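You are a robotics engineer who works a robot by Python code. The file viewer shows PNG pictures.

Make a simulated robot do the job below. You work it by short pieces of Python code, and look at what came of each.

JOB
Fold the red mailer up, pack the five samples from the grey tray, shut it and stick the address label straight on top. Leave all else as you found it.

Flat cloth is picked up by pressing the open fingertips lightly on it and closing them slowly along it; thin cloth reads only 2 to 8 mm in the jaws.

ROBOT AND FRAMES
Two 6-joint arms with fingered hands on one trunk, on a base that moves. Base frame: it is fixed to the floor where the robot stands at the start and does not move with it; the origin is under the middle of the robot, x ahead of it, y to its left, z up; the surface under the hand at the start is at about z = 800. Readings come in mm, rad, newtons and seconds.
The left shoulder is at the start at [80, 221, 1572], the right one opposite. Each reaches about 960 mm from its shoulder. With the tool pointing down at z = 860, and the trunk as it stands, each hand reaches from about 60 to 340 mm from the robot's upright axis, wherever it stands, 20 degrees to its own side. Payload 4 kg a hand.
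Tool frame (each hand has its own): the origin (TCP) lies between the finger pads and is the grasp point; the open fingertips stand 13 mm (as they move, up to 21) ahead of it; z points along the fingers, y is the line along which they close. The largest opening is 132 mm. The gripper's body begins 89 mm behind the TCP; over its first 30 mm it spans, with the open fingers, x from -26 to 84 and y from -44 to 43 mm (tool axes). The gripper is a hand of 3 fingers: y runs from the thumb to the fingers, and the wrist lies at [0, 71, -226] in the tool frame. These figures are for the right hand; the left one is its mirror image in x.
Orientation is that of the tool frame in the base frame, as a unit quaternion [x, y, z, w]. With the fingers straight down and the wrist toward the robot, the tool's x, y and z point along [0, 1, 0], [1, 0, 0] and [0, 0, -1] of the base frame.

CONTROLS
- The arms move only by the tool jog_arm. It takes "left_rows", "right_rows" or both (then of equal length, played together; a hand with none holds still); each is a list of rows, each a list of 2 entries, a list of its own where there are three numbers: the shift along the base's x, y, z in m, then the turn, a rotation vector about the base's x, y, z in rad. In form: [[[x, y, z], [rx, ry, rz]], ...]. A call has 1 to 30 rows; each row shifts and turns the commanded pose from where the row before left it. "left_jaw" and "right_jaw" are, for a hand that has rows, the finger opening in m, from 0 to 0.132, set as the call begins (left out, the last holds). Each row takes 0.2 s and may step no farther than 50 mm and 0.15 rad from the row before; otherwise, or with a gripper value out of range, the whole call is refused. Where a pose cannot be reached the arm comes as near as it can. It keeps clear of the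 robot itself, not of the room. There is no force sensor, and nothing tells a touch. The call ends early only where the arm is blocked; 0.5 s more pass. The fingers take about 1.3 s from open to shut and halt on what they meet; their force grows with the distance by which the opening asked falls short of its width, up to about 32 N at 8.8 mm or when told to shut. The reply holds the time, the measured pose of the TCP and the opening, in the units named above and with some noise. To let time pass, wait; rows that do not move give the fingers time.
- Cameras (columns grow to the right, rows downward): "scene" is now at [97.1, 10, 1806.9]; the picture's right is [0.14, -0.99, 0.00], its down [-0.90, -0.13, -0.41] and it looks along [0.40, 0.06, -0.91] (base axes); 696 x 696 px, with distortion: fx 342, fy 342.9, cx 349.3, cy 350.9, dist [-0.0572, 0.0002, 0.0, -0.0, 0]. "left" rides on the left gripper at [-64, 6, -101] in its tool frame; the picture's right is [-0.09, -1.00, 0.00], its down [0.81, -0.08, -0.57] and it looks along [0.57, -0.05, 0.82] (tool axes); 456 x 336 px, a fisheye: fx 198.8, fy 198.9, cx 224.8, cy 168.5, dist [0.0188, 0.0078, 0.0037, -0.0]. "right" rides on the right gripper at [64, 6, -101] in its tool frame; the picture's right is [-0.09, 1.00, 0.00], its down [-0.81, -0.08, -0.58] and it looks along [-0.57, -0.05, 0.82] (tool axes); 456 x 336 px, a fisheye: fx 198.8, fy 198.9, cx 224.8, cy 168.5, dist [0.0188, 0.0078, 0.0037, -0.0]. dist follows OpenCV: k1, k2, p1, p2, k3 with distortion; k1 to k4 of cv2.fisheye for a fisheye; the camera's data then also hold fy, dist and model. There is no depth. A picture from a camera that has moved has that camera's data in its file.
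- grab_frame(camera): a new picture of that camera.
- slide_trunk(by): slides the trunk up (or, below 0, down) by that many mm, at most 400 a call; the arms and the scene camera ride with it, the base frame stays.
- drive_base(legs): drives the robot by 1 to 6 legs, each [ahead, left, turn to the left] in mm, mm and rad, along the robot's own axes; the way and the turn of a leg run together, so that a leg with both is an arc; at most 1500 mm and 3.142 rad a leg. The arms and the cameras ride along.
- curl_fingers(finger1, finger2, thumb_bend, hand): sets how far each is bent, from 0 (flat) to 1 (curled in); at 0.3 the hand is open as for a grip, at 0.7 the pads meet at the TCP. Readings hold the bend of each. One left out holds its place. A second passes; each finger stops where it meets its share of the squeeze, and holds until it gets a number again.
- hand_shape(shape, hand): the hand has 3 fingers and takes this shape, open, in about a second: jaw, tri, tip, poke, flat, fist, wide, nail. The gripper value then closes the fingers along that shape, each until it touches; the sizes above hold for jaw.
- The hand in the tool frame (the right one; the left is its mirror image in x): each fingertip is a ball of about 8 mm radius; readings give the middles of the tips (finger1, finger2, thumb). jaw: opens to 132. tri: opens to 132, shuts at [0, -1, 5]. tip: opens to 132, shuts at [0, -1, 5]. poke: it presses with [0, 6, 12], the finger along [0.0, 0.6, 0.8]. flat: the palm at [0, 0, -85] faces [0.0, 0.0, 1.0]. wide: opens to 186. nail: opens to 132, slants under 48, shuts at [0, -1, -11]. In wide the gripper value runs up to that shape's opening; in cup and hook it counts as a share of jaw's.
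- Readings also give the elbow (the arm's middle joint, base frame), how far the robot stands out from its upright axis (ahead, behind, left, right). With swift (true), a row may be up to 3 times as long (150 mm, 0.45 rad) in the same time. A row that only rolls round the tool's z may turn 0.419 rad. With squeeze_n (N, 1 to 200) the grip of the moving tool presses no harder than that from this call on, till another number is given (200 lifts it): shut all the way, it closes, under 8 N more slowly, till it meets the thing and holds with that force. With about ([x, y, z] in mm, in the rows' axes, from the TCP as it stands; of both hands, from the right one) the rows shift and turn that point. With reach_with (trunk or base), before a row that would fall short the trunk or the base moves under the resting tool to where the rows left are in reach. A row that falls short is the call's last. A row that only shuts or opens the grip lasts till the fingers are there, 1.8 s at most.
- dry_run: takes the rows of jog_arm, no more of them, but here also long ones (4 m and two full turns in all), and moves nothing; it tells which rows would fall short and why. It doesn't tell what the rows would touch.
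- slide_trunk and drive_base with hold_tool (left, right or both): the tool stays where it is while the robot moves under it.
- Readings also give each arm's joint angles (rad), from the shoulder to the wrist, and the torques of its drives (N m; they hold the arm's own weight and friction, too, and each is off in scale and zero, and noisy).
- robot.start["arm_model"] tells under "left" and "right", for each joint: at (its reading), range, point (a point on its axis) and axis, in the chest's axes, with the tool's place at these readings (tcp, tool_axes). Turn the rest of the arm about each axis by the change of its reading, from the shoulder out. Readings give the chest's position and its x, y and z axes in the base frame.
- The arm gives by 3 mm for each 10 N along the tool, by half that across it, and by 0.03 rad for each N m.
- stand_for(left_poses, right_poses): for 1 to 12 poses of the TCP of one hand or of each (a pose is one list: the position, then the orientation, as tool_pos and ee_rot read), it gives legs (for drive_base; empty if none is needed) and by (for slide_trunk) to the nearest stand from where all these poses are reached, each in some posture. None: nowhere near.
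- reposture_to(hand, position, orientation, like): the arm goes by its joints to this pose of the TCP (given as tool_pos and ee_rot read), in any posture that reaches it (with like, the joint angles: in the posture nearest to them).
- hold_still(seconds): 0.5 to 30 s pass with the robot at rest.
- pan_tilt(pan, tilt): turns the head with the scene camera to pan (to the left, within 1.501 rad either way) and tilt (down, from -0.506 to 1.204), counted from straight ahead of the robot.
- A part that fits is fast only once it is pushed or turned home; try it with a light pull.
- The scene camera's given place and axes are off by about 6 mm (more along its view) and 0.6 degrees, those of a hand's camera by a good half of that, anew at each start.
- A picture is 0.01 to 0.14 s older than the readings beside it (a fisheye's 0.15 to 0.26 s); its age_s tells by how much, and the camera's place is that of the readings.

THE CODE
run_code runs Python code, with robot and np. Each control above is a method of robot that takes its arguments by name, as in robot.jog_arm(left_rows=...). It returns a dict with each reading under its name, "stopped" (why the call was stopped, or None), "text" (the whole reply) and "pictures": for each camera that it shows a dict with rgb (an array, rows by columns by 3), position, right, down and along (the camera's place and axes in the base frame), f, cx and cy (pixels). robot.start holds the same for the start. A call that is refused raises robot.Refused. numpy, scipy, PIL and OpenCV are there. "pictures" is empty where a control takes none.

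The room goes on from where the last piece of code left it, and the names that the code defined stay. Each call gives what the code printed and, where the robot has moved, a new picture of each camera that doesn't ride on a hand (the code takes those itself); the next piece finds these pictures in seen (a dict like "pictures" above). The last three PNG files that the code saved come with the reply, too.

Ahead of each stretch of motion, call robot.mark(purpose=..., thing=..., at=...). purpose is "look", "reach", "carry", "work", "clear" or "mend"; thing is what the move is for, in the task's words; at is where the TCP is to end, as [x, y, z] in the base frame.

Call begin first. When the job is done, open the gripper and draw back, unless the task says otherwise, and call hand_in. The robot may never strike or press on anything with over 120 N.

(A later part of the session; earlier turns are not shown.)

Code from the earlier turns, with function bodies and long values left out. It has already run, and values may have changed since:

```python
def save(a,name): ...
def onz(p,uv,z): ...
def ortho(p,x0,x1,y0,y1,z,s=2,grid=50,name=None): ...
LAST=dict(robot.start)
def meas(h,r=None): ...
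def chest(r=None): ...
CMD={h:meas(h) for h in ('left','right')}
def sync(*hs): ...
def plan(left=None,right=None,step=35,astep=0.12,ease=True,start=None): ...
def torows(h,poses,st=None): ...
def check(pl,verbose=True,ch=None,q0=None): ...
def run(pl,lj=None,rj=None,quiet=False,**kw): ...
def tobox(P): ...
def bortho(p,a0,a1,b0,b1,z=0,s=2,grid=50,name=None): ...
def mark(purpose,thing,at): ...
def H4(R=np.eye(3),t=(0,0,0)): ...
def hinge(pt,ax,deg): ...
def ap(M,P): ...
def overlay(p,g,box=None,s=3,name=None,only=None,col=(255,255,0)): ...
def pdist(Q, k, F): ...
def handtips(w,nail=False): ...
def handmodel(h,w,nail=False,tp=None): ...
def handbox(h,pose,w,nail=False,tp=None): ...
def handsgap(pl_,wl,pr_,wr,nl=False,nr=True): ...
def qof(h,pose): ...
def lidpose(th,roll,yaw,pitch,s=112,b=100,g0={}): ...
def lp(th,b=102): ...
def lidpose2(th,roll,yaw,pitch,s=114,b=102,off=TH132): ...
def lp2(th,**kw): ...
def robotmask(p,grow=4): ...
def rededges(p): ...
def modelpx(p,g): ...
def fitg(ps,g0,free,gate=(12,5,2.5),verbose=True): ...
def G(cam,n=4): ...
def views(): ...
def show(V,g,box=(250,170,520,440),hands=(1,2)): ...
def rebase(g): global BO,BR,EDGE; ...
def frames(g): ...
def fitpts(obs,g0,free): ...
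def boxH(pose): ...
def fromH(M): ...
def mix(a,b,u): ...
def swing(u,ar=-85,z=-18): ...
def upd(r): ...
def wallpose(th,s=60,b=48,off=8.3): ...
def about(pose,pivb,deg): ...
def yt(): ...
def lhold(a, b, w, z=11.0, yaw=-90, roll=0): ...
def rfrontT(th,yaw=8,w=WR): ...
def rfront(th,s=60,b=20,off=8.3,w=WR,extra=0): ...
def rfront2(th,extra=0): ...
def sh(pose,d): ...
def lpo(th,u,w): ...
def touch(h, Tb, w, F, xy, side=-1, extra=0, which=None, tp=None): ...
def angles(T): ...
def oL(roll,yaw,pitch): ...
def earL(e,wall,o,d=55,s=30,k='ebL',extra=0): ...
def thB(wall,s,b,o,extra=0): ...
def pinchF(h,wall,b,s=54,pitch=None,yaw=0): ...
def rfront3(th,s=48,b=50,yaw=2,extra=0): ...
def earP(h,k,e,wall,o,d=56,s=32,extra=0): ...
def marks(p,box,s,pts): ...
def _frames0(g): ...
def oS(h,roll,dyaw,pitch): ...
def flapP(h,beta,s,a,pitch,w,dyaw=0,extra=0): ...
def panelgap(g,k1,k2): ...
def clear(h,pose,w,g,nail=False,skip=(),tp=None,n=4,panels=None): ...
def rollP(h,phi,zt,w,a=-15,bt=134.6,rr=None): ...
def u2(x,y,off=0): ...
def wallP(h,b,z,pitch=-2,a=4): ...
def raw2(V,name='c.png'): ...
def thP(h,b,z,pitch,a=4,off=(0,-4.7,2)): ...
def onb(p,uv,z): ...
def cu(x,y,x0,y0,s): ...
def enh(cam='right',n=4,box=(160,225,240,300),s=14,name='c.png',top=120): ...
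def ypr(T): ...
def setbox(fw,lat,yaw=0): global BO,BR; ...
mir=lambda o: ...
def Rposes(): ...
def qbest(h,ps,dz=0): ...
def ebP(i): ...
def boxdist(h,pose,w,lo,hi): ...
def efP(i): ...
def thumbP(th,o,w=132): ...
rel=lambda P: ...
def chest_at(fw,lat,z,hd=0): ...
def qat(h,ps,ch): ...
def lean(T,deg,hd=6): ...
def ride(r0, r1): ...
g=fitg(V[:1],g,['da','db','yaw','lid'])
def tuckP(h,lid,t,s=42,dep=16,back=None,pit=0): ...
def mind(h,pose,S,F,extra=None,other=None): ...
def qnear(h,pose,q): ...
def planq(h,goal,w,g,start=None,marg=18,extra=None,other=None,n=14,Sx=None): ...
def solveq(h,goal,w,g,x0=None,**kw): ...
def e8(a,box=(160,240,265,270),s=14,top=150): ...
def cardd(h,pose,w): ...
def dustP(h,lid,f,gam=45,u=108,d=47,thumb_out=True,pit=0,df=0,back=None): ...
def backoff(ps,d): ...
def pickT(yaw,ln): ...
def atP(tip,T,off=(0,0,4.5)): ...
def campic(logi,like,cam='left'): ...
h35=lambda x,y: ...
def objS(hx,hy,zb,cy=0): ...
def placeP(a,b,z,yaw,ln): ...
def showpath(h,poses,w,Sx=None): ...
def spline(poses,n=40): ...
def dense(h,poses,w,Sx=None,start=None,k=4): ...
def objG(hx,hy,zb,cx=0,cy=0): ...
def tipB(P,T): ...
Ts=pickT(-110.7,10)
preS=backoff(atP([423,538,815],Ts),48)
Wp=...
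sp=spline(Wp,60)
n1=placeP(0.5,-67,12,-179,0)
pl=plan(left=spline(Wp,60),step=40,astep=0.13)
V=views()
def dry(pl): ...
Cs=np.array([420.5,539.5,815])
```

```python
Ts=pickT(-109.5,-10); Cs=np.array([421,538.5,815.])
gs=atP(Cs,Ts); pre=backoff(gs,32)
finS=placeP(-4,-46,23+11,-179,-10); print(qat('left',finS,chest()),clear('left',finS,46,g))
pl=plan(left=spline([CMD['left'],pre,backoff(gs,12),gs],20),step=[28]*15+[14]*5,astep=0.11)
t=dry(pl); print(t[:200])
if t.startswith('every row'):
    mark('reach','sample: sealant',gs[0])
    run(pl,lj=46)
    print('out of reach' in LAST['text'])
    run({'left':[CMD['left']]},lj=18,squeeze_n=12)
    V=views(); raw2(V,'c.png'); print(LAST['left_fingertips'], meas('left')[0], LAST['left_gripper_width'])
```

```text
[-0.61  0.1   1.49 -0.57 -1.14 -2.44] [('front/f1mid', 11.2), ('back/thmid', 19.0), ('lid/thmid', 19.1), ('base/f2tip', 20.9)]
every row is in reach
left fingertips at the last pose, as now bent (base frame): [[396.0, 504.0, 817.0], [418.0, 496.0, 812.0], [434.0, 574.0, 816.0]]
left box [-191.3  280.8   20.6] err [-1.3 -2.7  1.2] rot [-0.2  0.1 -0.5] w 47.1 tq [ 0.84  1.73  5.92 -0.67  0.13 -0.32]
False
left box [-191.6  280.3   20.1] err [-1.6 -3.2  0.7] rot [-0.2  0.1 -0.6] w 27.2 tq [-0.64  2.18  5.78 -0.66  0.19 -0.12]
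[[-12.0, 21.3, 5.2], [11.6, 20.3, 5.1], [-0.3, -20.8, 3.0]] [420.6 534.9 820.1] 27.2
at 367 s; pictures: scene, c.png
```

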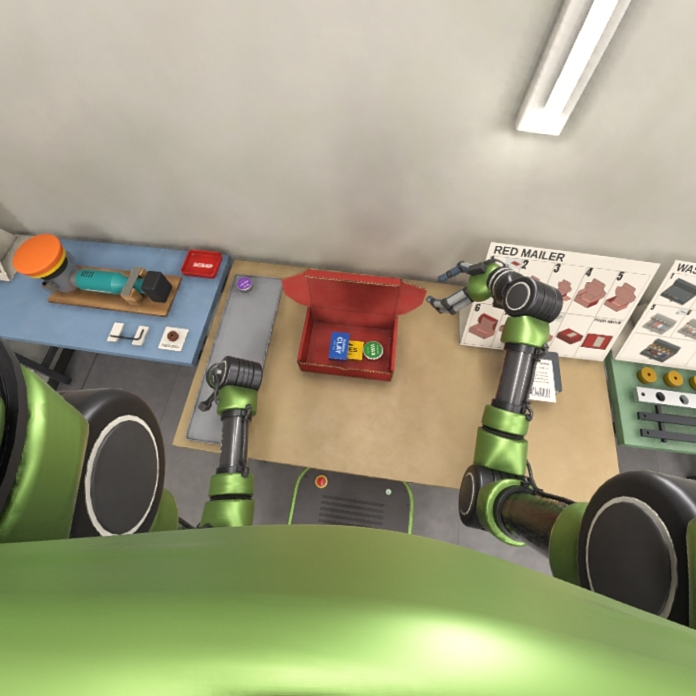

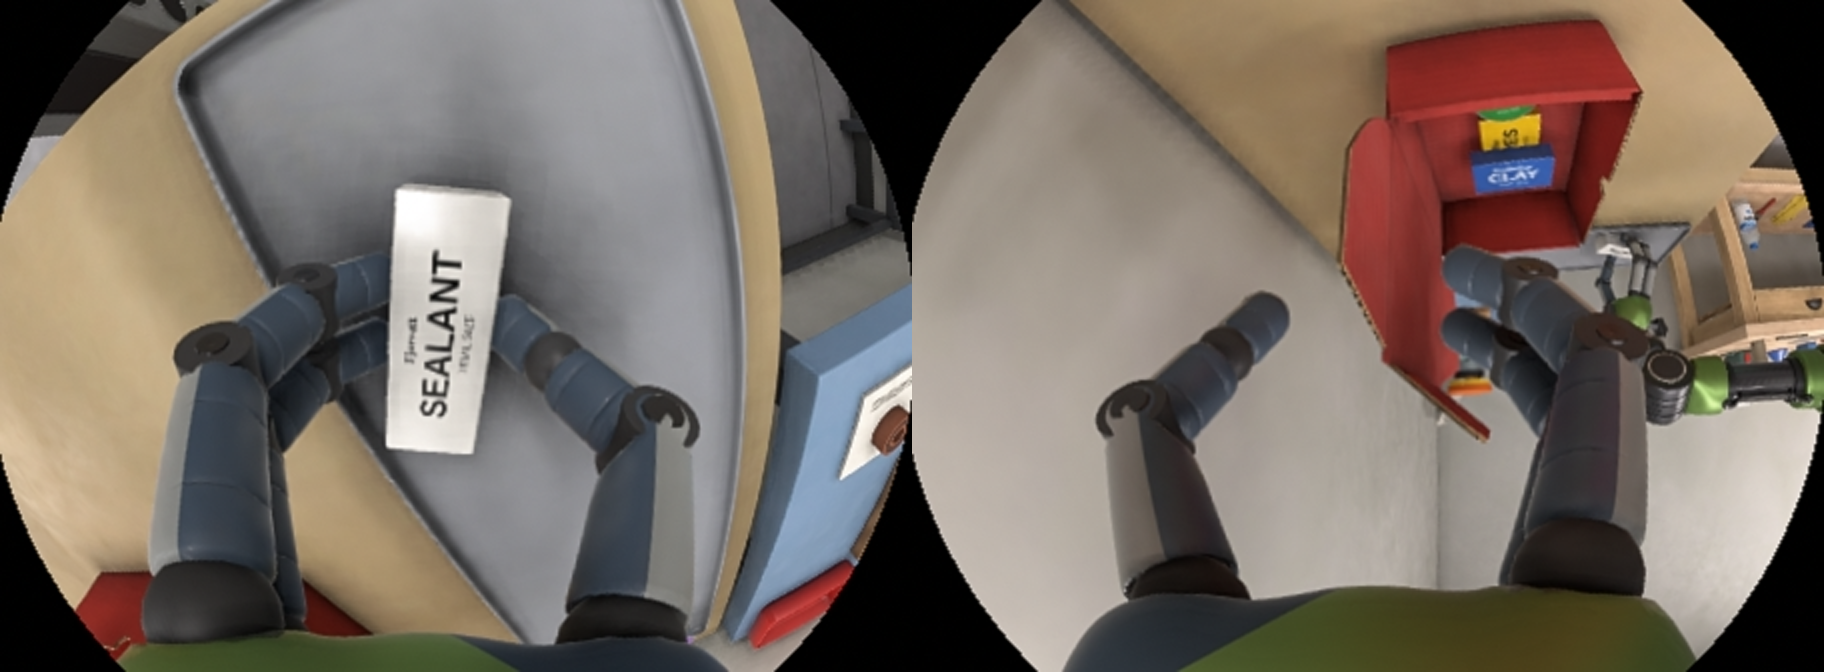

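```python
P,T=meas('left'); CMD['left']=(P-[0,0,0.5],T)
_run0=run
def run(pl,**kw):
    ok=_run0(pl,**kw)
    if 'out of reach' in LAST['text']:
        print([l for l in LAST['text'].split('\n') if 'out of reach' in l]); sync(*pl.keys()); return False
    return ok
cs=np.array([onz(V[1],u2(x,y),825) for x,y in ((396,190),(511,198),(473,453),(386,449))]); print(cs.round(1), cs.mean(0).round(1), (P+T@[0,0,4.5]).round(1))
a=bortho(V[0],-100,100,-140,140,22,3); b=bortho(V[2],-100,100,-140,140,22,3); save(np.hstack([a,b]),'o.png')
G0=CMD['left']
Rl=G0[1].T; Sx=np.array([np.r_[Rl@(np.array([*(cs.mean(0)[:2]+u*np.array([0.943,-0.332])+v*np.array([0.332,0.943])),808.4])-P),4.] for u in np.linspace(-39,39,7) for v in (-11,11)])
finS=placeP(-2,-45,23+11.5,-179,-10)
Wp=[G0,(G0[0]+[4,-2,32],G0[1]),placeP(-150,240,90,-120,-10),placeP(-85,135,116,-142,-10),placeP(-30,30,116,-165,-10),placeP(-5,-38,92,-177,-10),placeP(-2,-47,62,-179,-10)]
sp=spline(Wp,60)
pl=plan(left=sp+[finS],step=[38]*len(sp)+[14],astep=0.13)
dense('left',pl['left'],28,Sx); ok=check(pl); print(dry(pl)[:300])
print([handsgap(p,30,CMD['right'],50) for p in pl['left'][-5:]])
```

```text
[[380.  533.6 825. ]
 [389.9 561.9 825. ]
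 [470.4 531.8 825. ]
 [460.5 502.8 825. ]] [425.2 532.5 825. ] [419.9 535.1 815.7]
hand (18.2, 'front/f1mid', array([ -2., -46.,  39.])) obj (22.04507549022709, 'inR', array([ -2., -47.,  59.]))
left 16 rows; q end [-0.6   0.1   1.49 -0.57 -1.14 -2.44] min [-0.6  -0.41  1.49 -0.68 -1.56 -2.51] max [ 0.21  0.1   2.07 -0.55 -1.14 -2.19] maxdq 0.11  
every row is in reach
left fingertips at the last pose, as now bent (base frame): [[629.0, 248.0, 836.0], [633.0, 224.0, 832.0], [673.0, 242.0, 836.0]]
[(98, 'palm', 'f2tip'), (78, 'palm', 'f2tip'), (76, 'wrist', 'f2mid'), (76, 'wrist', 'f2mid'), (76, 'wrist', 'f2mid')]
at 367 s; pictures: scene, o.png
```

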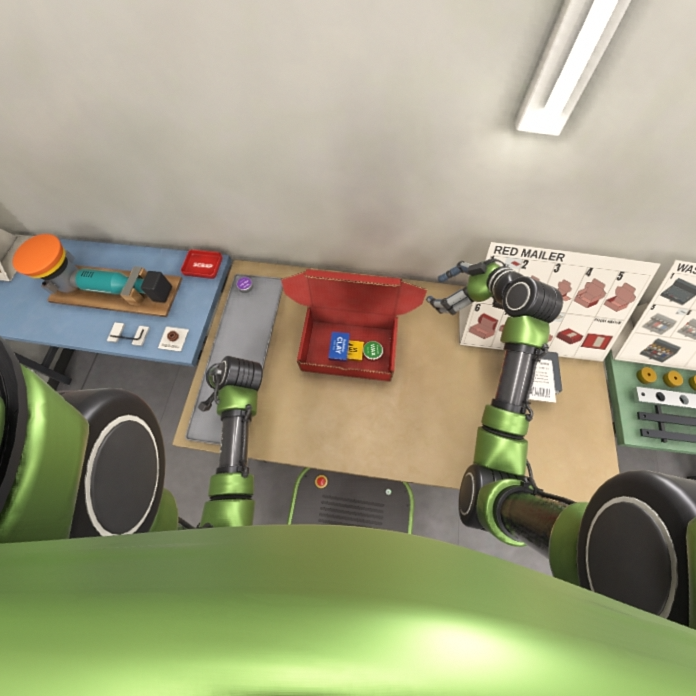

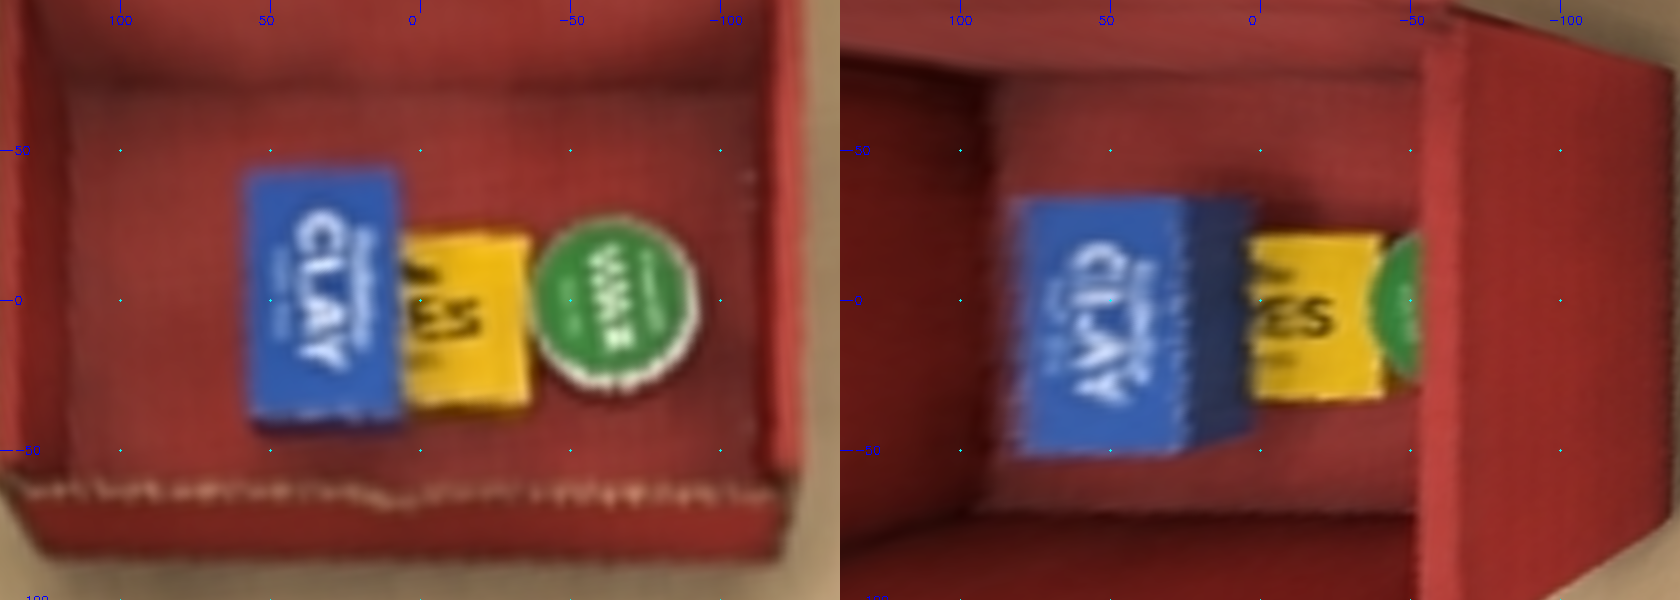

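```python
finS=placeP(-3,-42,35,-179,-10)
Wp[-2]=placeP(-5,-36,92,-177,-10); Wp[-1]=placeP(-3,-44,62,-179,-10)
sp=spline(Wp,60)
pl=plan(left=sp+[finS],step=[38]*len(sp)+[14],astep=0.13)
if dry(pl).startswith('every row'):
    mark('carry','sample: sealant',finS[0])
    run(pl)
    V=views(); raw2(V,'c.png'); print(LAST['left_fingertips'], LAST['left_gripper_width'])
    ortho(V[0],700,840,560,720,822,6,20,'o.png')
```

```text
left box [ -3.4 -41.6  39. ] err [-0.4  1.1 -0.4] rot [ 0.1 -0.2  0.5] w 26.6 tq [ 0.55 10.82  7.85 -0.47  0.18 -0.26]
[[-12.1, 20.1, 4.9], [11.6, 20.3, 5.1], [-0.3, -20.8, 3.0]] 26.6
at 370 s; pictures: scene, c.png, o.png
```

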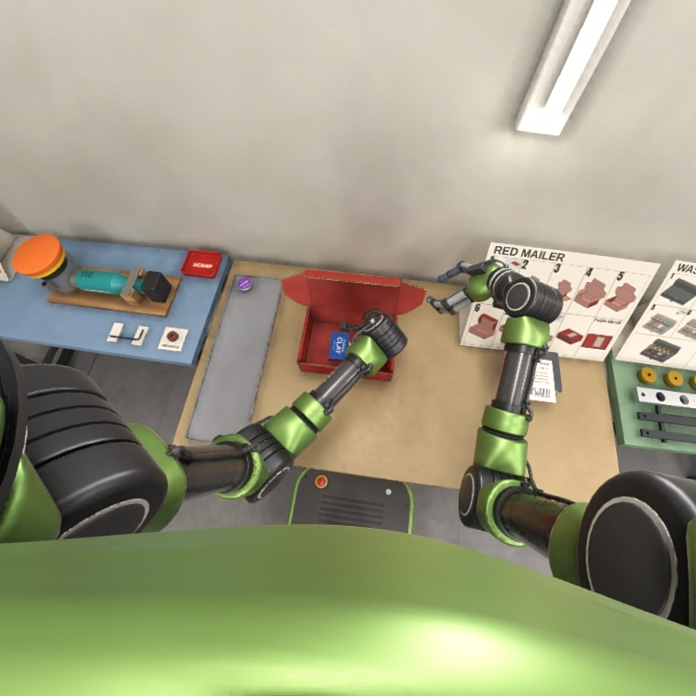

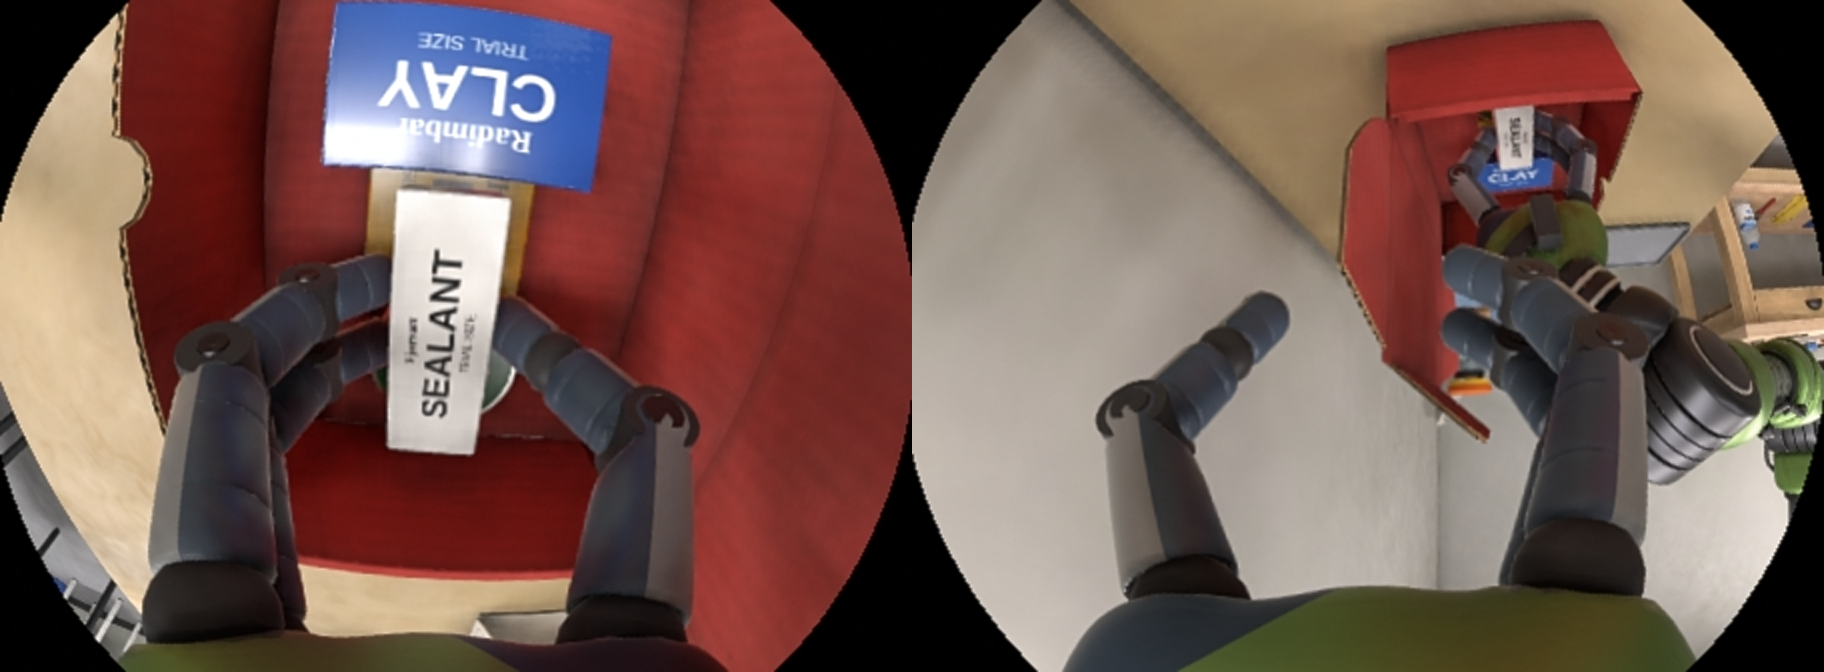

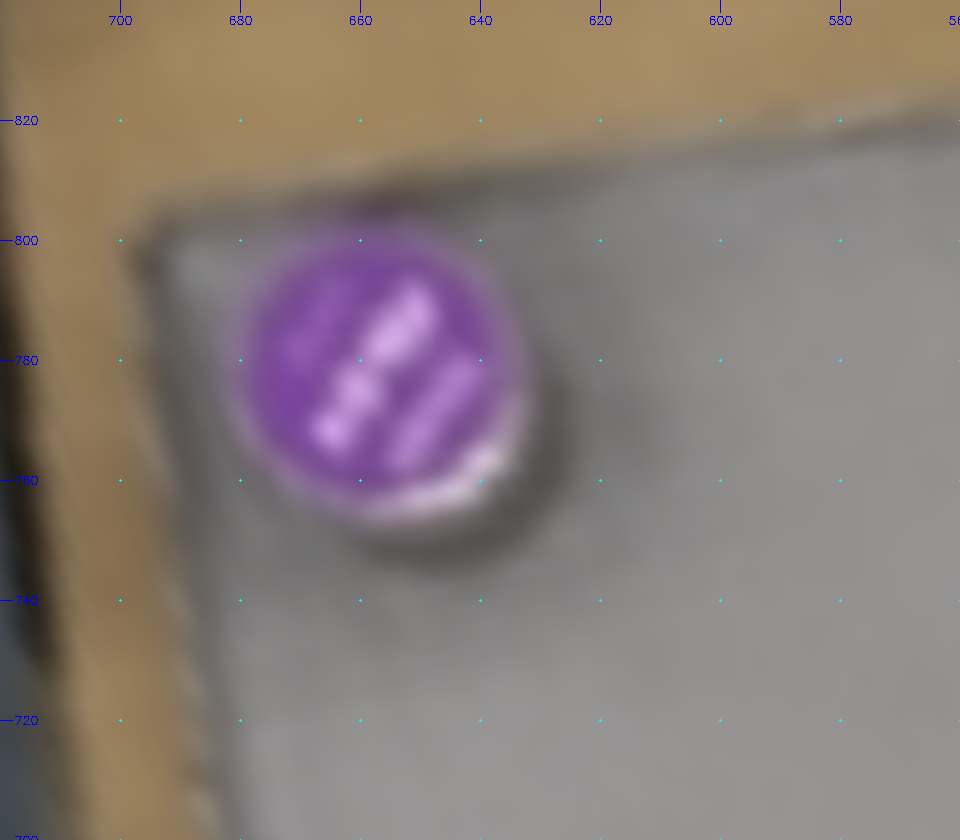

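```python
Cp=np.array([780,651,814.])
for yaw in (-116,-125):
  for ln in (0,5,10,15):
    print(yaw,ln,qat('left',atP(Cp,pickT(yaw,ln)),chest()))
for ln in (0,5,8,12):
    ps=placeP(-1,78,13,-179,ln); print('place',ln,qat('left',ps,chest()),clear('left',ps,56,g,n=5))
print([onb(V[1],u2(x,y),39).round(1) for x,y in ((336,2),(612,36),(594,192),(324,163))])
```

```text
-116 0 [ 0.26  0.63  0.65 -0.63 -0.83 -2.06]
-116 5 [ 0.28  0.56  0.77 -0.55 -0.8  -2.11]
-116 10 [ 0.31  0.5   0.85 -0.47 -0.76 -2.14]
-116 15 [ 0.34  0.46  0.91 -0.38 -0.7  -2.17]
-125 0 [ 0.27  0.59  0.72 -0.53 -0.77 -2.28]
-125 5 [ 0.3   0.54  0.8  -0.43 -0.73 -2.33]
-125 10 [ 0.33  0.5   0.86 -0.32 -0.69 -2.39]
-125 15 [ 0.37  0.47  0.9  -0.2  -0.65 -2.44]
place 0 [-0.21 -0.08  1.65 -0.21 -0.89 -2.82] [('base/f1tip', 2.0), ('table/f1tip', 5.0), ('front/f1mid', 10.0), ('back/thmid', 12.7), ('inL/f1prox', 14.8)]
place 5 [-0.16 -0.09  1.66 -0.08 -0.86 -2.89] [('base/f1tip', 1.0), ('table/f1tip', 4.0), ('stripL/f1prox', 9.1), ('inL/f1prox', 9.1), ('front/f1mid', 9.9)]
place 8 [-0.12 -0.1   1.66  0.   -0.85 -2.93] [('base/f1tip', 0.3), ('table/f1tip', 3.3), ('inL/f1prox', 5.8), ('stripL/f1prox', 5.8), ('efL/f1prox', 8.9)]
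place 12 [-0.07 -0.1   1.65  0.12 -0.83 -3.  ] [('base/f1tip', -0.5), ('inL/f1prox', 1.1), ('stripL/f1prox', 1.1), ('table/f1tip', 2.5), ('efL/f1prox', 4.6)]
[array([-43. ,  45.8,  39. ]), array([31.9, 46.5, 39. ]), array([33.3,  0.5, 39. ]), array([-42.2,   0. ,  39. ])]
at 370 s; pictures: none, as the robot has not moved
```

```python
preP=atP([778,650,858],pickT(-116.5,2)); print(tobox(preP[0]))
Wp=[CMD['left'],placeP(-3,-41,66,-179,-9),placeP(-5,-15,100,-176,-7),placeP(-12,70,114,-164,-4),placeP(5,190,110,-148,-1),placeP(80,295,92,-134,1),preP]
sp=spline(Wp,60)
pl=plan(left=sp,step=42,astep=0.13)
dense('left',pl['left'],60); ok=check(pl); print(dry(pl)[:100])
for P,T in pl['left']: print(tobox(P).round(0),end=' ')
```

```text
[177.83 347.    62.5 ]
hand (9.1, 'dustL/thmid', array([ -0., 152., 116.])) obj None
left 14 rows; q end [ 0.27  0.53  0.95 -0.52 -0.97 -2.22] min [-0.59 -0.07  0.95 -0.54 -1.32 -2.56] max [ 0.27  0.53  1.92 -0.38 -0.97 -2.22] maxdq 0.23  
every row is in reach
left fingertips at the last pose, as now bent (base frame): [[759.0, 639.0, 85
[ -3. -42.  60.] [ -4. -27.  96.] [ -8.  10. 112.] [-13.  51. 118.] [ -9.  92. 118.] [ -3. 132. 117.] [  3. 173. 115.] [ 12. 213. 113.] [ 33. 247. 108.] [ 61. 277. 102.] [ 91. 304.  93.] [124. 325.  82.] [159. 341.  69.] [178. 347.  62.]
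at 370 s; pictures: scene
```

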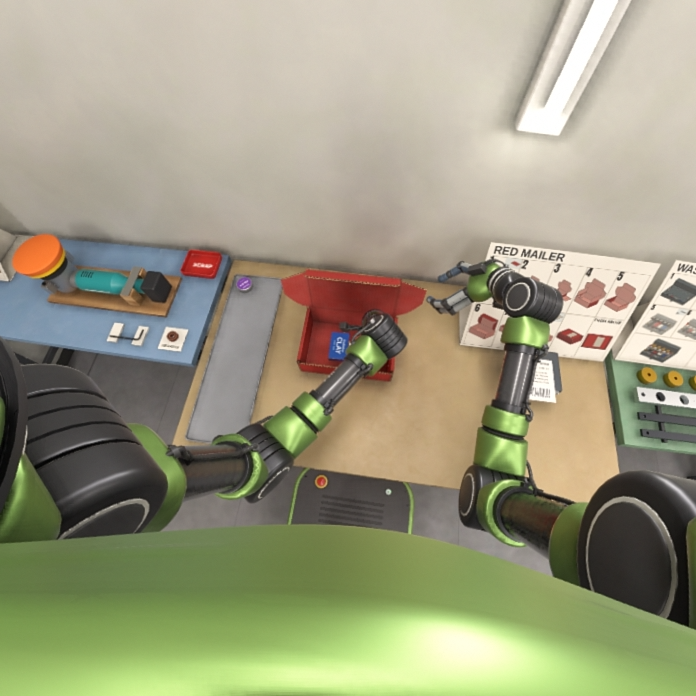

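```python
Wp=[CMD['left'],placeP(-2,-41,66,-179,-9),placeP(-5,-15,100,-176,-7),placeP(-18,70,114,-164,-4),placeP(-8,190,110,-148,-1),placeP(75,295,92,-134,1),preP]
pl=plan(left=spline(Wp,60),step=42,astep=0.13)
dense('left',pl['left'],58)
mark('clear','sample: sealant',Wp[2][0])
run({'left':[CMD['left']]},lj=58,quiet=True)
mark('reach','sample: polish',preP[0])
run(pl)
V=views(); raw2(V,'c.png'); ortho(V[1],700,840,560,720,823,6,20,'o.png')
```

```text
hand (10.9, 'front/f2mid', array([ -3., -43.,  45.])) obj None
left box [179.7 348.6  59.9] err [ 1.9  1.6 -2.6] rot [ 0.4 -0.   0.4] w 57.3 tq [-0.64 17.05  6.72 -0.48  0.17 -0.17]
at 376 s; pictures: scene, c.png, o.png
```

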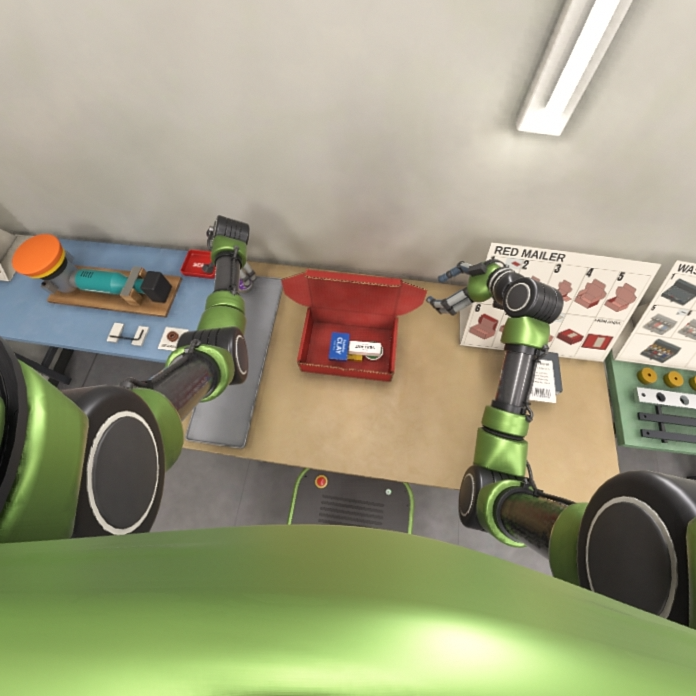

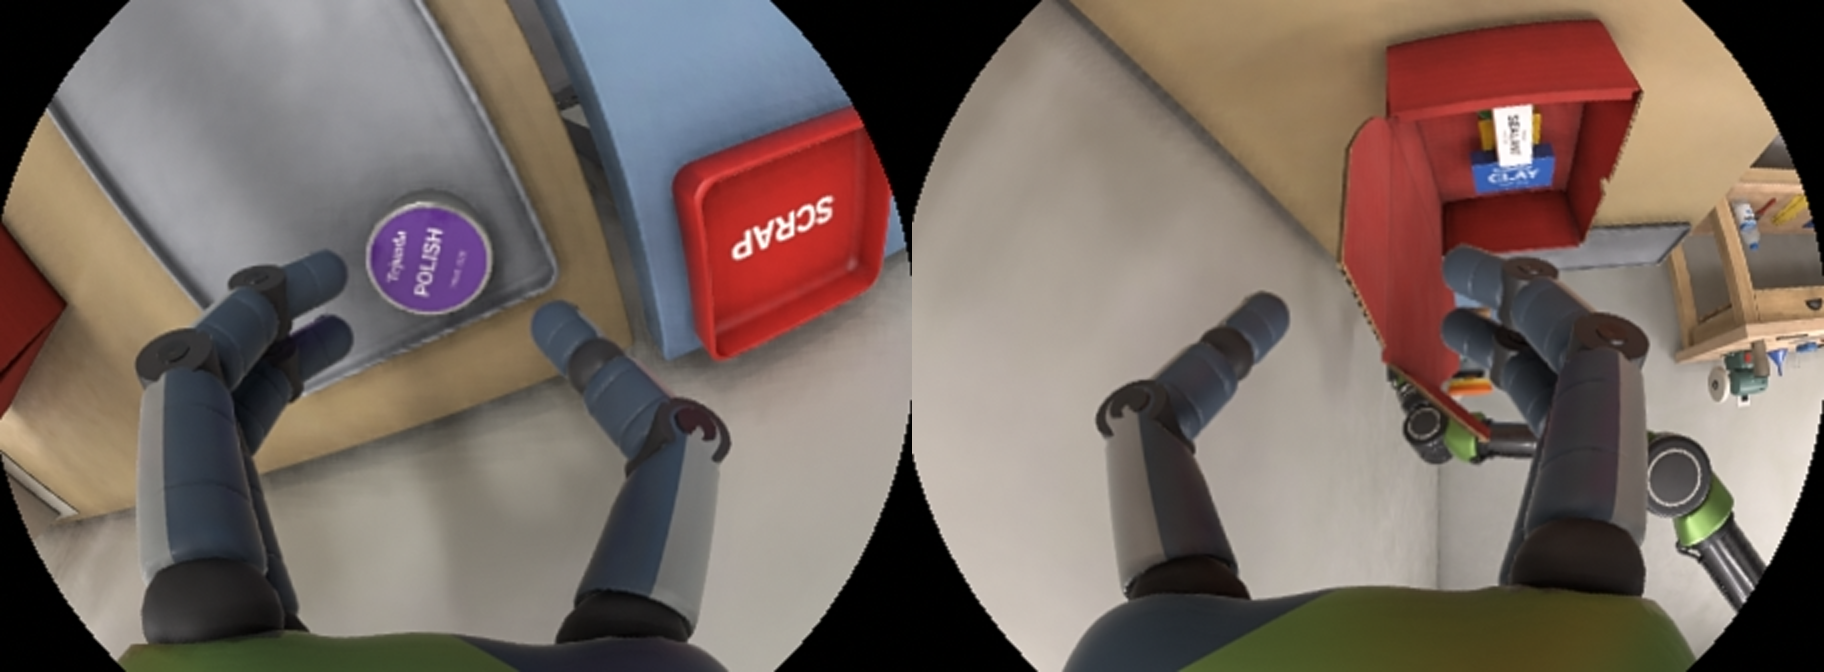

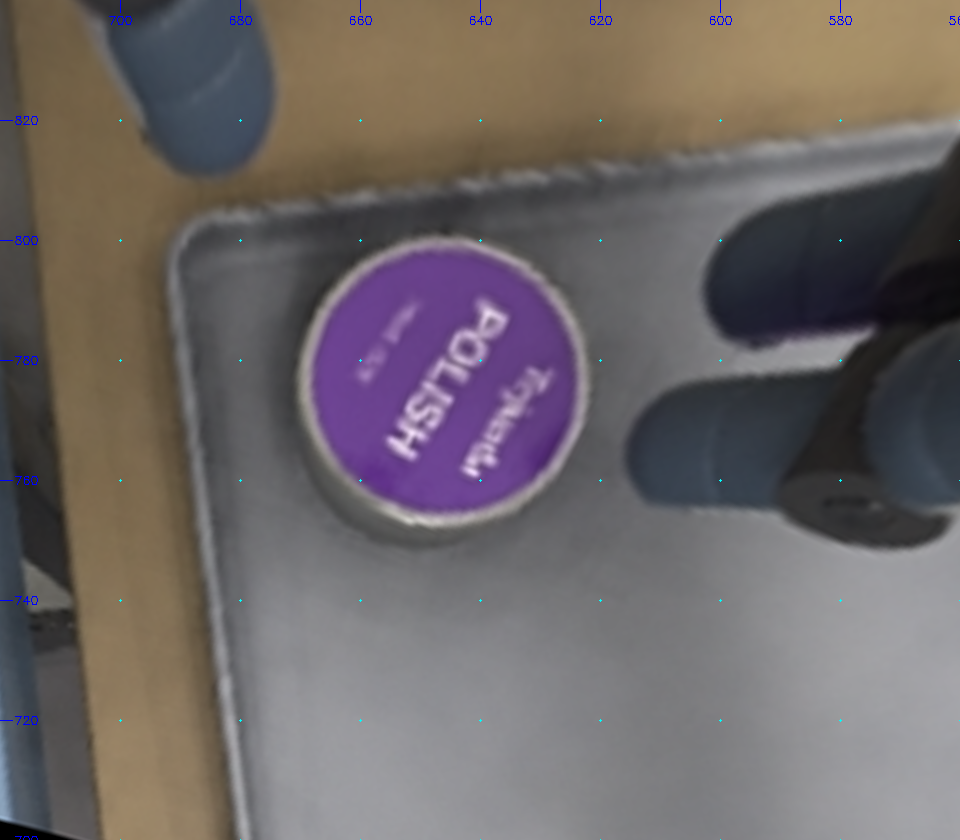

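```python
Tp=pickT(-121,2)
W=[atP([774.8,644.4,832],Tp),atP([774.8,644.4,817],Tp)]
pl=plan(left=W,step=[20,11]); check(pl)
mark('reach','sample: polish',W[-1][0])
run(pl)
run({'left':[CMD['left']]},lj=32,squeeze_n=12)
V=views(); raw2(V,'c.png'); print(LAST['left_fingertips'], meas('left')[0], LAST['left_gripper_width'])
```

```text
left 4 rows; q end [ 0.27  0.53  0.82 -0.52 -0.83 -2.22] min [ 0.27  0.51  0.82 -0.52 -0.95 -2.26] max [ 0.27  0.53  0.95 -0.5  -0.83 -2.22] maxdq 0.07  
left box [174.9 343.6  21.3] err [ 1.   1.7 -0.2] rot [ 0.4 -0.2  0.3] w 57.3 tq [ 0.34 16.75  6.56 -0.53  0.19 -0.09]
left box [174.8 343.5  21.1] err [ 0.9  1.6 -0.4] rot [ 0.4 -0.2  0.3] w 40.8 tq [-0.24 17.17  7.04 -0.55  0.26 -0.16]
[[-12.3, 30.2, 4.4], [12.1, 27.8, 5.2], [-0.5, -27.5, 4.4]] [775.3 646.2 821.1] 40.8
at 378 s; pictures: scene, c.png
```

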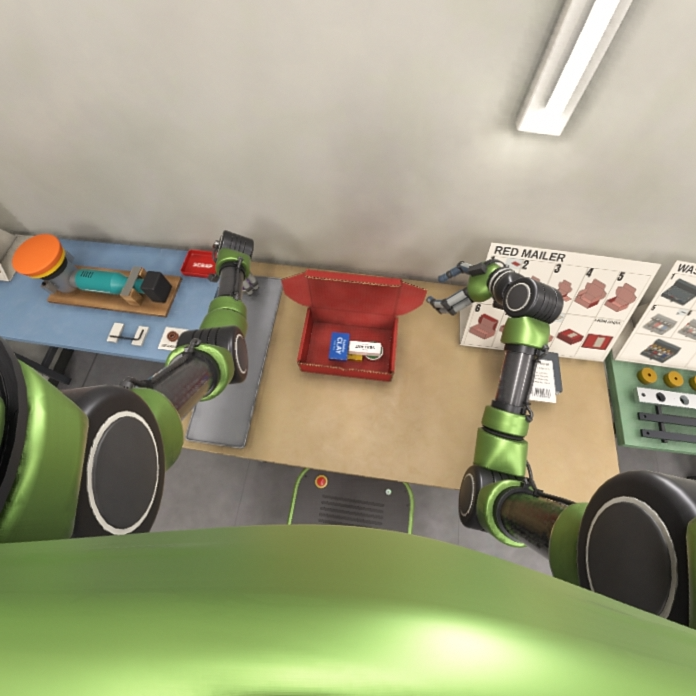

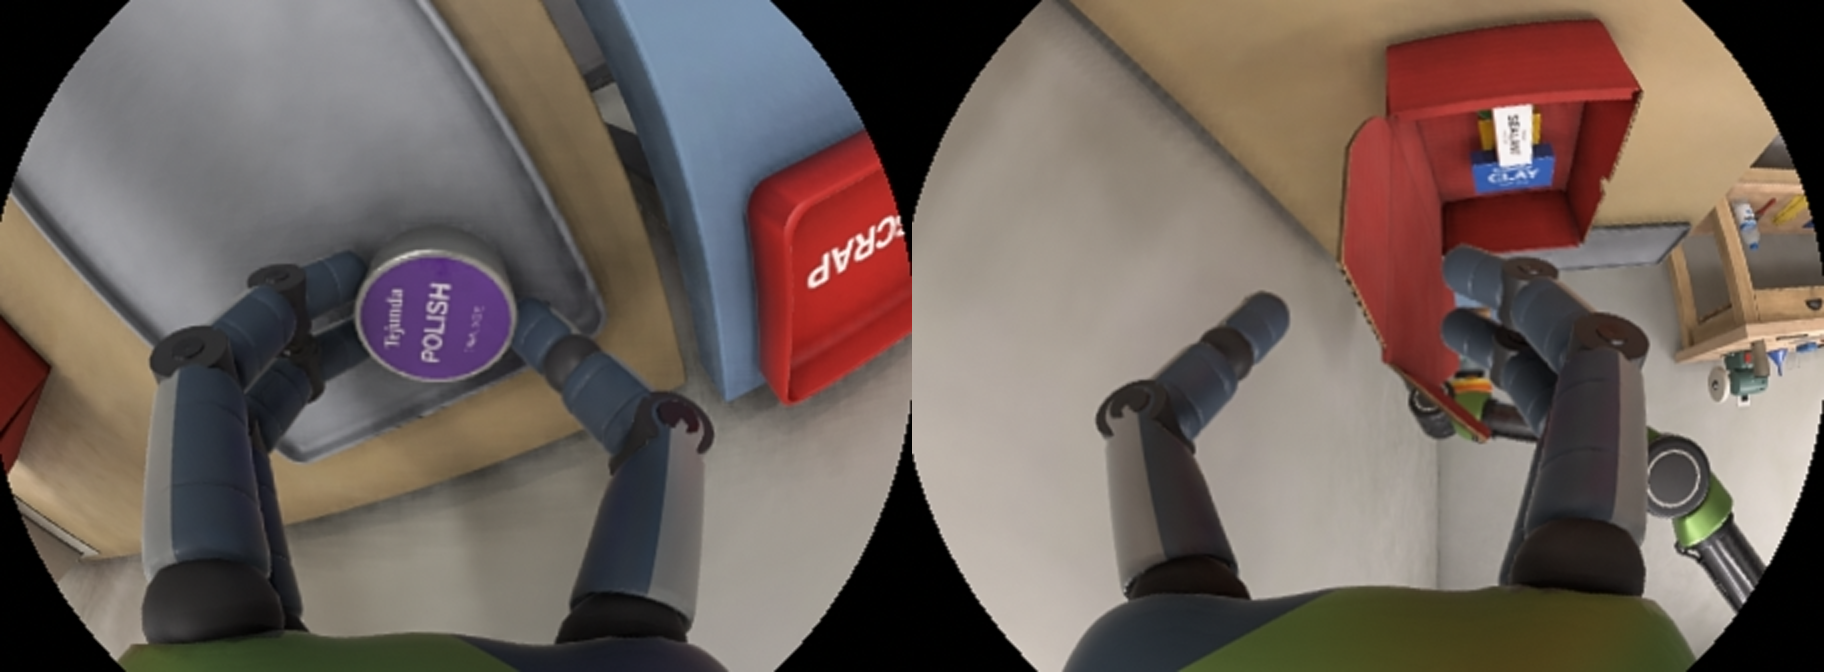

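```python
G0=CMD['left']; Sx=np.array([(20*np.cos(t),20*np.sin(t),17-5,5.) for t in np.linspace(0,2*np.pi,12,endpoint=False)])
Wp=[G0,(G0[0]+[-4,-2,32],G0[1]),placeP(85,305,88,-134,2),placeP(5,222,112,-150,2),placeP(-12,135,116,-166,2),placeP(-5,84,92,-175,2),placeP(-1,78,55,-177,2)]
sp=spline(Wp,60)
finP=placeP(-1,73,15,-177,2)
pl=plan(left=sp+[placeP(-1,77,22,-177,2),finP],step=[38]*len(sp)+[22,8],astep=0.13)
dense('left',pl['left'],42,Sx); ok=check(pl); t=dry(pl); print(t[:60])
for P,T in pl['left']: print(tobox(P).round(0),end=' ')
```

```text
hand (13.1, 'front/f1mid', array([-1., 74., 20.])) obj (6.317619836245061, 'inL', array([-5., 88., 95.]))
left 16 rows; q end [-0.21 -0.09  1.66 -0.2  -0.9  -2.77] min [-0.21 -0.13  0.92 -0.5  -1.2  -2.81] max [ 0.27  0.51  1.99 -0.18 -0.89 -2.27] maxdq 0.22  
every row is in reach
left fingertips at the last pose, as n
[173. 341.  39.] [155. 336.  68.] [124. 324.  80.] [ 93. 310.  90.] [ 64. 291.  99.] [ 37. 269. 107.] [ 14. 243. 114.] [  2. 210. 117.] [ -6. 175. 120.] [-11. 139. 120.] [-10. 105. 113.] [-4. 82. 89.] [-1. 78. 56.] [-1. 77. 35.] [-1. 75. 23.] [-1. 73. 19.]
at 378 s; pictures: scene
```

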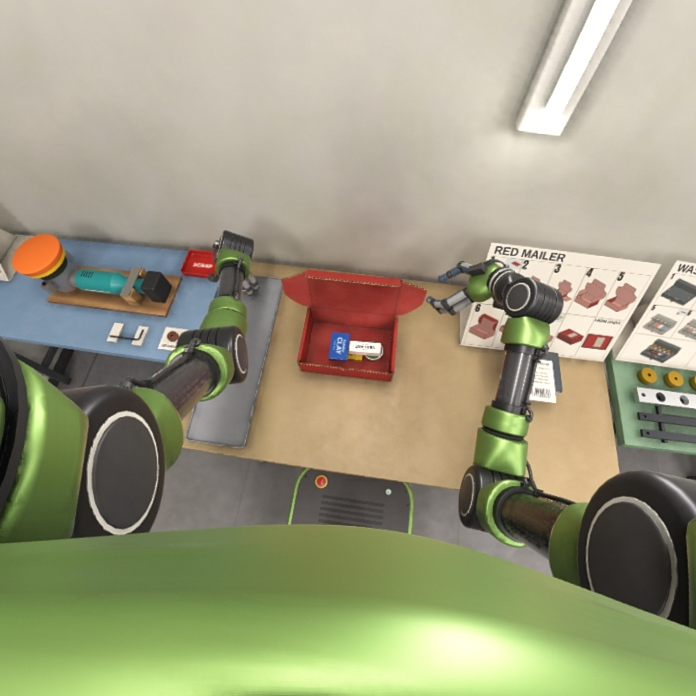

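```python
Wp=[G0,(G0[0]+[-4,-2,32],G0[1]),placeP(85,305,88,-134,2),placeP(5,222,114,-150,2),placeP(-12,135,124,-166,2),placeP(-6,82,106,-175,2),placeP(-1,77,60,-177,2)]
sp=spline(Wp,60)
pl=plan(left=sp+[placeP(-1,76,24,-177,2),finP],step=[36]*len(sp)+[22,8],astep=0.13)
dense('left',pl['left'],42,Sx)
mark('carry','sample: polish',finP[0])
run(pl)
V=views(); raw2(V,'c.png'); print(LAST['left_fingertips'], LAST['left_gripper_width'])
```

```text
hand (13.1, 'front/f1mid', array([-1., 73., 20.])) obj (12.66762650661779, 'stripL', array([-4., 80., 91.]))
left box [ 0.6 73.9 20.5] err [1.7 0.8 1. ] rot [ 0.  -0.1  0.5] w 41.0 tq [-1.04  8.3   6.76 -0.3   0.31 -0.01]
[[-12.3, 30.2, 4.4], [12.4, 26.9, 5.2], [-0.5, -27.5, 4.4]] 41.0
at 382 s; pictures: scene, c.png
```

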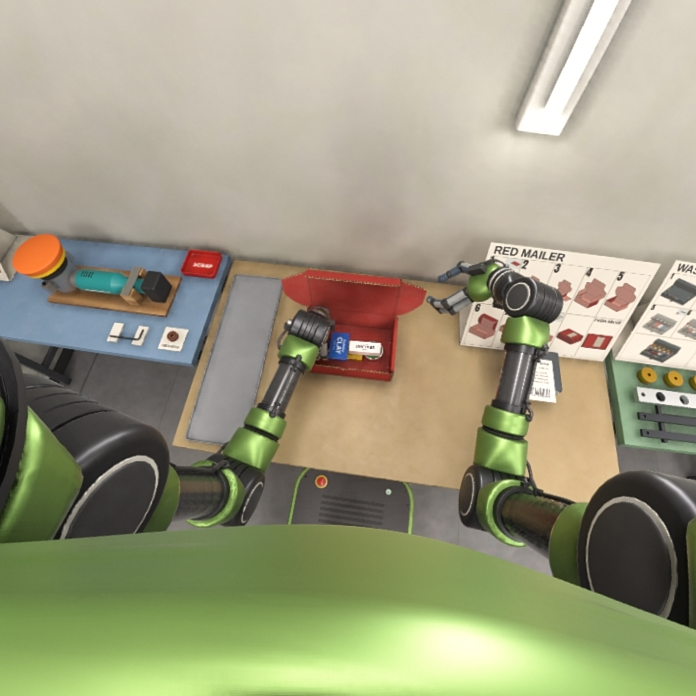

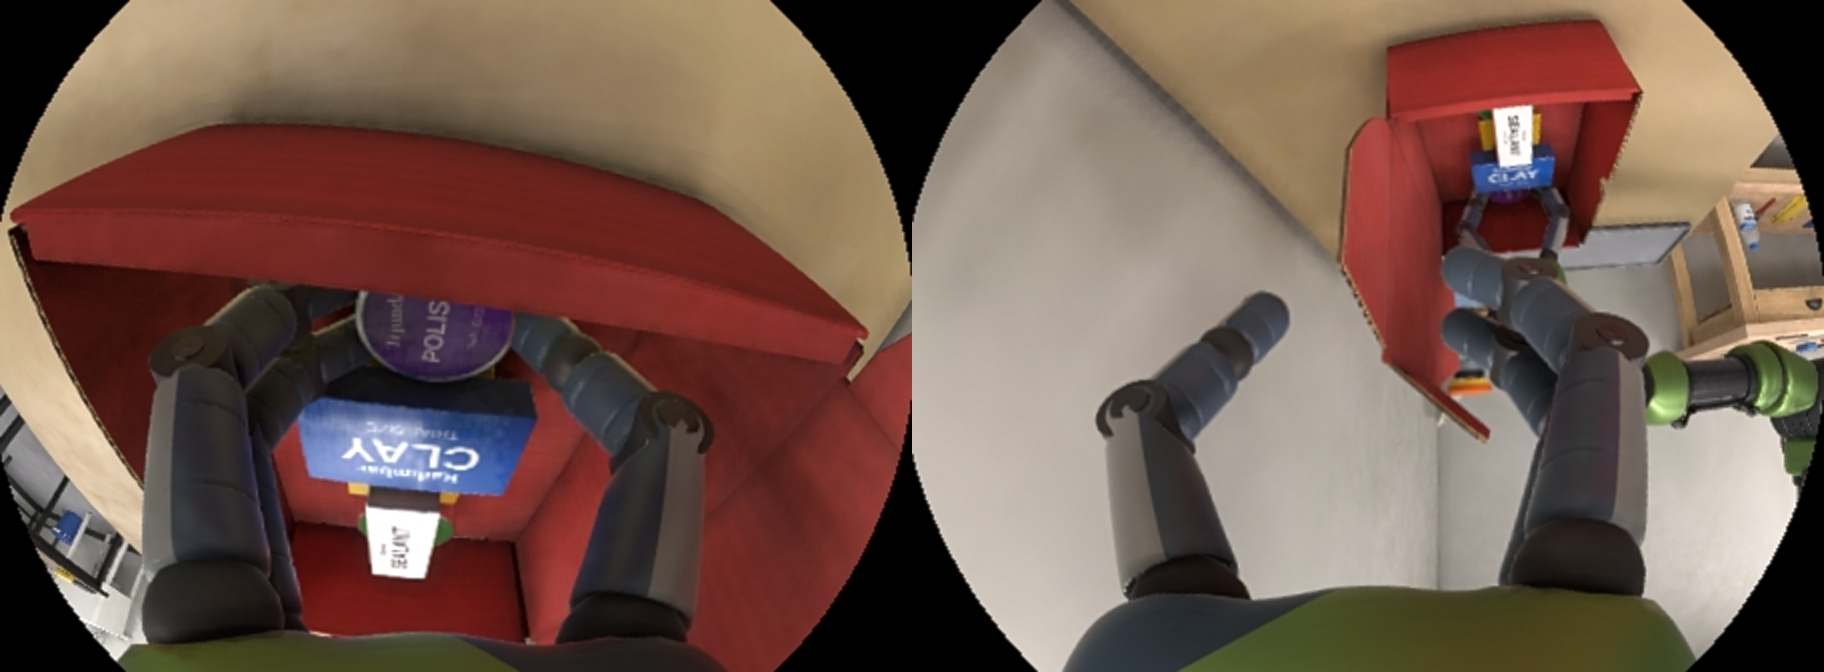

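```python
stages=[(1.2,None,-8,10),(1.2,45,5,0),(1.2,75,15,0),(5,102,22,0),(25,102,22,0),(40,102,22,0),(50,102,22,0),(56,102,22,0)]
for lid,f,pit,df in stages:
    ps={}
    for h,k in (('left','dustL'),('right','dustR')):
        ff=g[k] if f is None else f
        ps[h]=dustP(h,lid,ff,43,pit=pit,df=df)
    gg={**g,'lid':lid,**({} if f is None else {'dustL':f,'dustR':f})}
    for h in ps:
        k='dustL' if h=='left' else 'dustR'
        print(lid,f,h,tobox(ps[h][0]).round(0),qat(h,ps[h],chest()),[c for c in clear(h,ps[h],3,gg,n=8) if not c[0].startswith(k)][:3], cardd(h,ps[h],3))
    print('   gap',handsgap(ps['left'],3,ps['right'],3,nr=False))
show(V,g,(270,230,450,400))
```

```text
1.2 None left [ 79. 162. 189.] [ 0.31 -0.03  1.91  0.47 -0.97 -2.77] [('lid/f2tip', 27.3), ('tuck/f2tip', 49.8), ('stripL/f1tip', 97.8)] (457, 'f2tip')
1.2 None right [  90. -164.  188.] [-0.01  0.04  1.82  0.42 -0.93 -2.71] [('lid/f2tip', 26.3), ('tuck/f2tip', 49.4), ('outR/f1tip', 98.2)] (91, 'cam')
   gap (281, 'f2tip', 'f2tip')
1.2 45 left [ 56. 149. 190.] [ 0.22 -0.1   2.02  0.17 -1.06 -2.33] [('lid/f2tip', 30.5), ('tuck/f2prox', 42.9), ('stripL/f1tip', 95.7)] (447, 'f2tip')
1.2 45 right [  56. -149.  190.] [-0.2  -0.08  2.   -0.17 -1.06 -1.92] [('lid/f2tip', 29.7), ('tuck/f2prox', 42.2), ('stripR/f1tip', 95.6)] (127, 'thmid')
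   gap (245, 'f2mid', 'f2mid')
1.2 75 left [ 43. 128. 190.] [ 0.03 -0.18  2.11 -0.27 -1.18 -1.67] [('lid/f2tip', 31.4), ('tuck/f2prox', 31.7), ('stripL/f1tip', 95.2)] (426, 'f2mid')
1.2 75 right [  43. -128.  190.] [-0.4  -0.09  2.03 -0.52 -1.32 -1.32] [('lid/f2tip', 30.9), ('tuck/f2prox', 31.2), ('stripR/f1tip', 95.2)] (155, 'thmid')
   gap (182, 'f2mid', 'f2mid')
5 102 left [ 35. 105. 187.] [-0.21 -0.23  2.11 -0.61 -1.34 -1.02] [('tuck/f2prox', 24.0), ('lid/f2tip', 28.3), ('inL/thtip', 95.4)] (398, 'f1mid')
5 102 right [  35. -105.  187.] [-0.61 -0.07  1.96 -0.76 -1.56 -0.77] [('tuck/f2prox', 23.8), ('lid/f2tip', 27.9), ('inR/thtip', 95.4)] (189, 'thmid')
   gap (64, 'wrist', 'wrist')
25 102 left [  0. 105. 163.] [-0.31 -0.46  2.02 -0.99 -0.92 -0.44] [('tuck/f2prox', 23.9), ('lid/f2tip', 28.2), ('front/cam', 61.6)] (404, 'f1mid')
25 102 right [   0. -105.  163.] [-0.77 -0.26  1.88 -1.08 -1.31 -0.26] [('tuck/f2prox', 23.8), ('lid/f2tip', 27.9), ('front/cam', 61.4)] (200, 'thmid')
   gap (64, 'wrist', 'wrist')
40 102 left [-19. 105. 138.] [-0.38 -0.5   1.79 -1.51 -0.84  0.23] [('tuck/f2prox', 23.9), ('lid/f2tip', 28.2), ('front/cam', 33.1)] (404, 'f1mid')
40 102 right [ -19. -105.  138.] [-0.88 -0.29  1.65 -1.39 -1.28  0.21] [('tuck/f2prox', 23.9), ('lid/f2tip', 27.9), ('front/cam', 32.7)] (201, 'thmid')
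   gap (64, 'wrist', 'wrist')
50 102 left [-28. 105. 119.] [-0.41 -0.45  1.57  1.31  0.93 -2.49] [('front/f1prox', 20.9), ('tuck/f2prox', 23.9), ('lid/f2tip', 28.2)] (402, 'f1mid')
50 102 right [ -28. -105.  119.] [-0.92 -0.24  1.43  1.55  1.34 -2.63] [('front/f1prox', 20.9), ('tuck/f2prox', 23.9), ('lid/f2tip', 28.0)] (198, 'thmid')
   gap (64, 'wrist', 'wrist')
56 102 left [-32. 105. 107.] [-0.42 -0.4   1.41  1.15  1.03 -2.27] [('front/f1prox', 3.1), ('table/cam', 12.0), ('outL/thmid', 15.9)] (400, 'f1mid')
56 102 right [ -32. -105.  107.] [-0.92 -0.19  1.25  1.45  1.39 -2.44] [('front/f1prox', 3.1), ('table/cam', 12.0), ('stripR/thmid', 15.8)] (195, 'thmid')
   gap (64, 'wrist', 'wrist')
at 382 s; pictures: a.png, b.png
```

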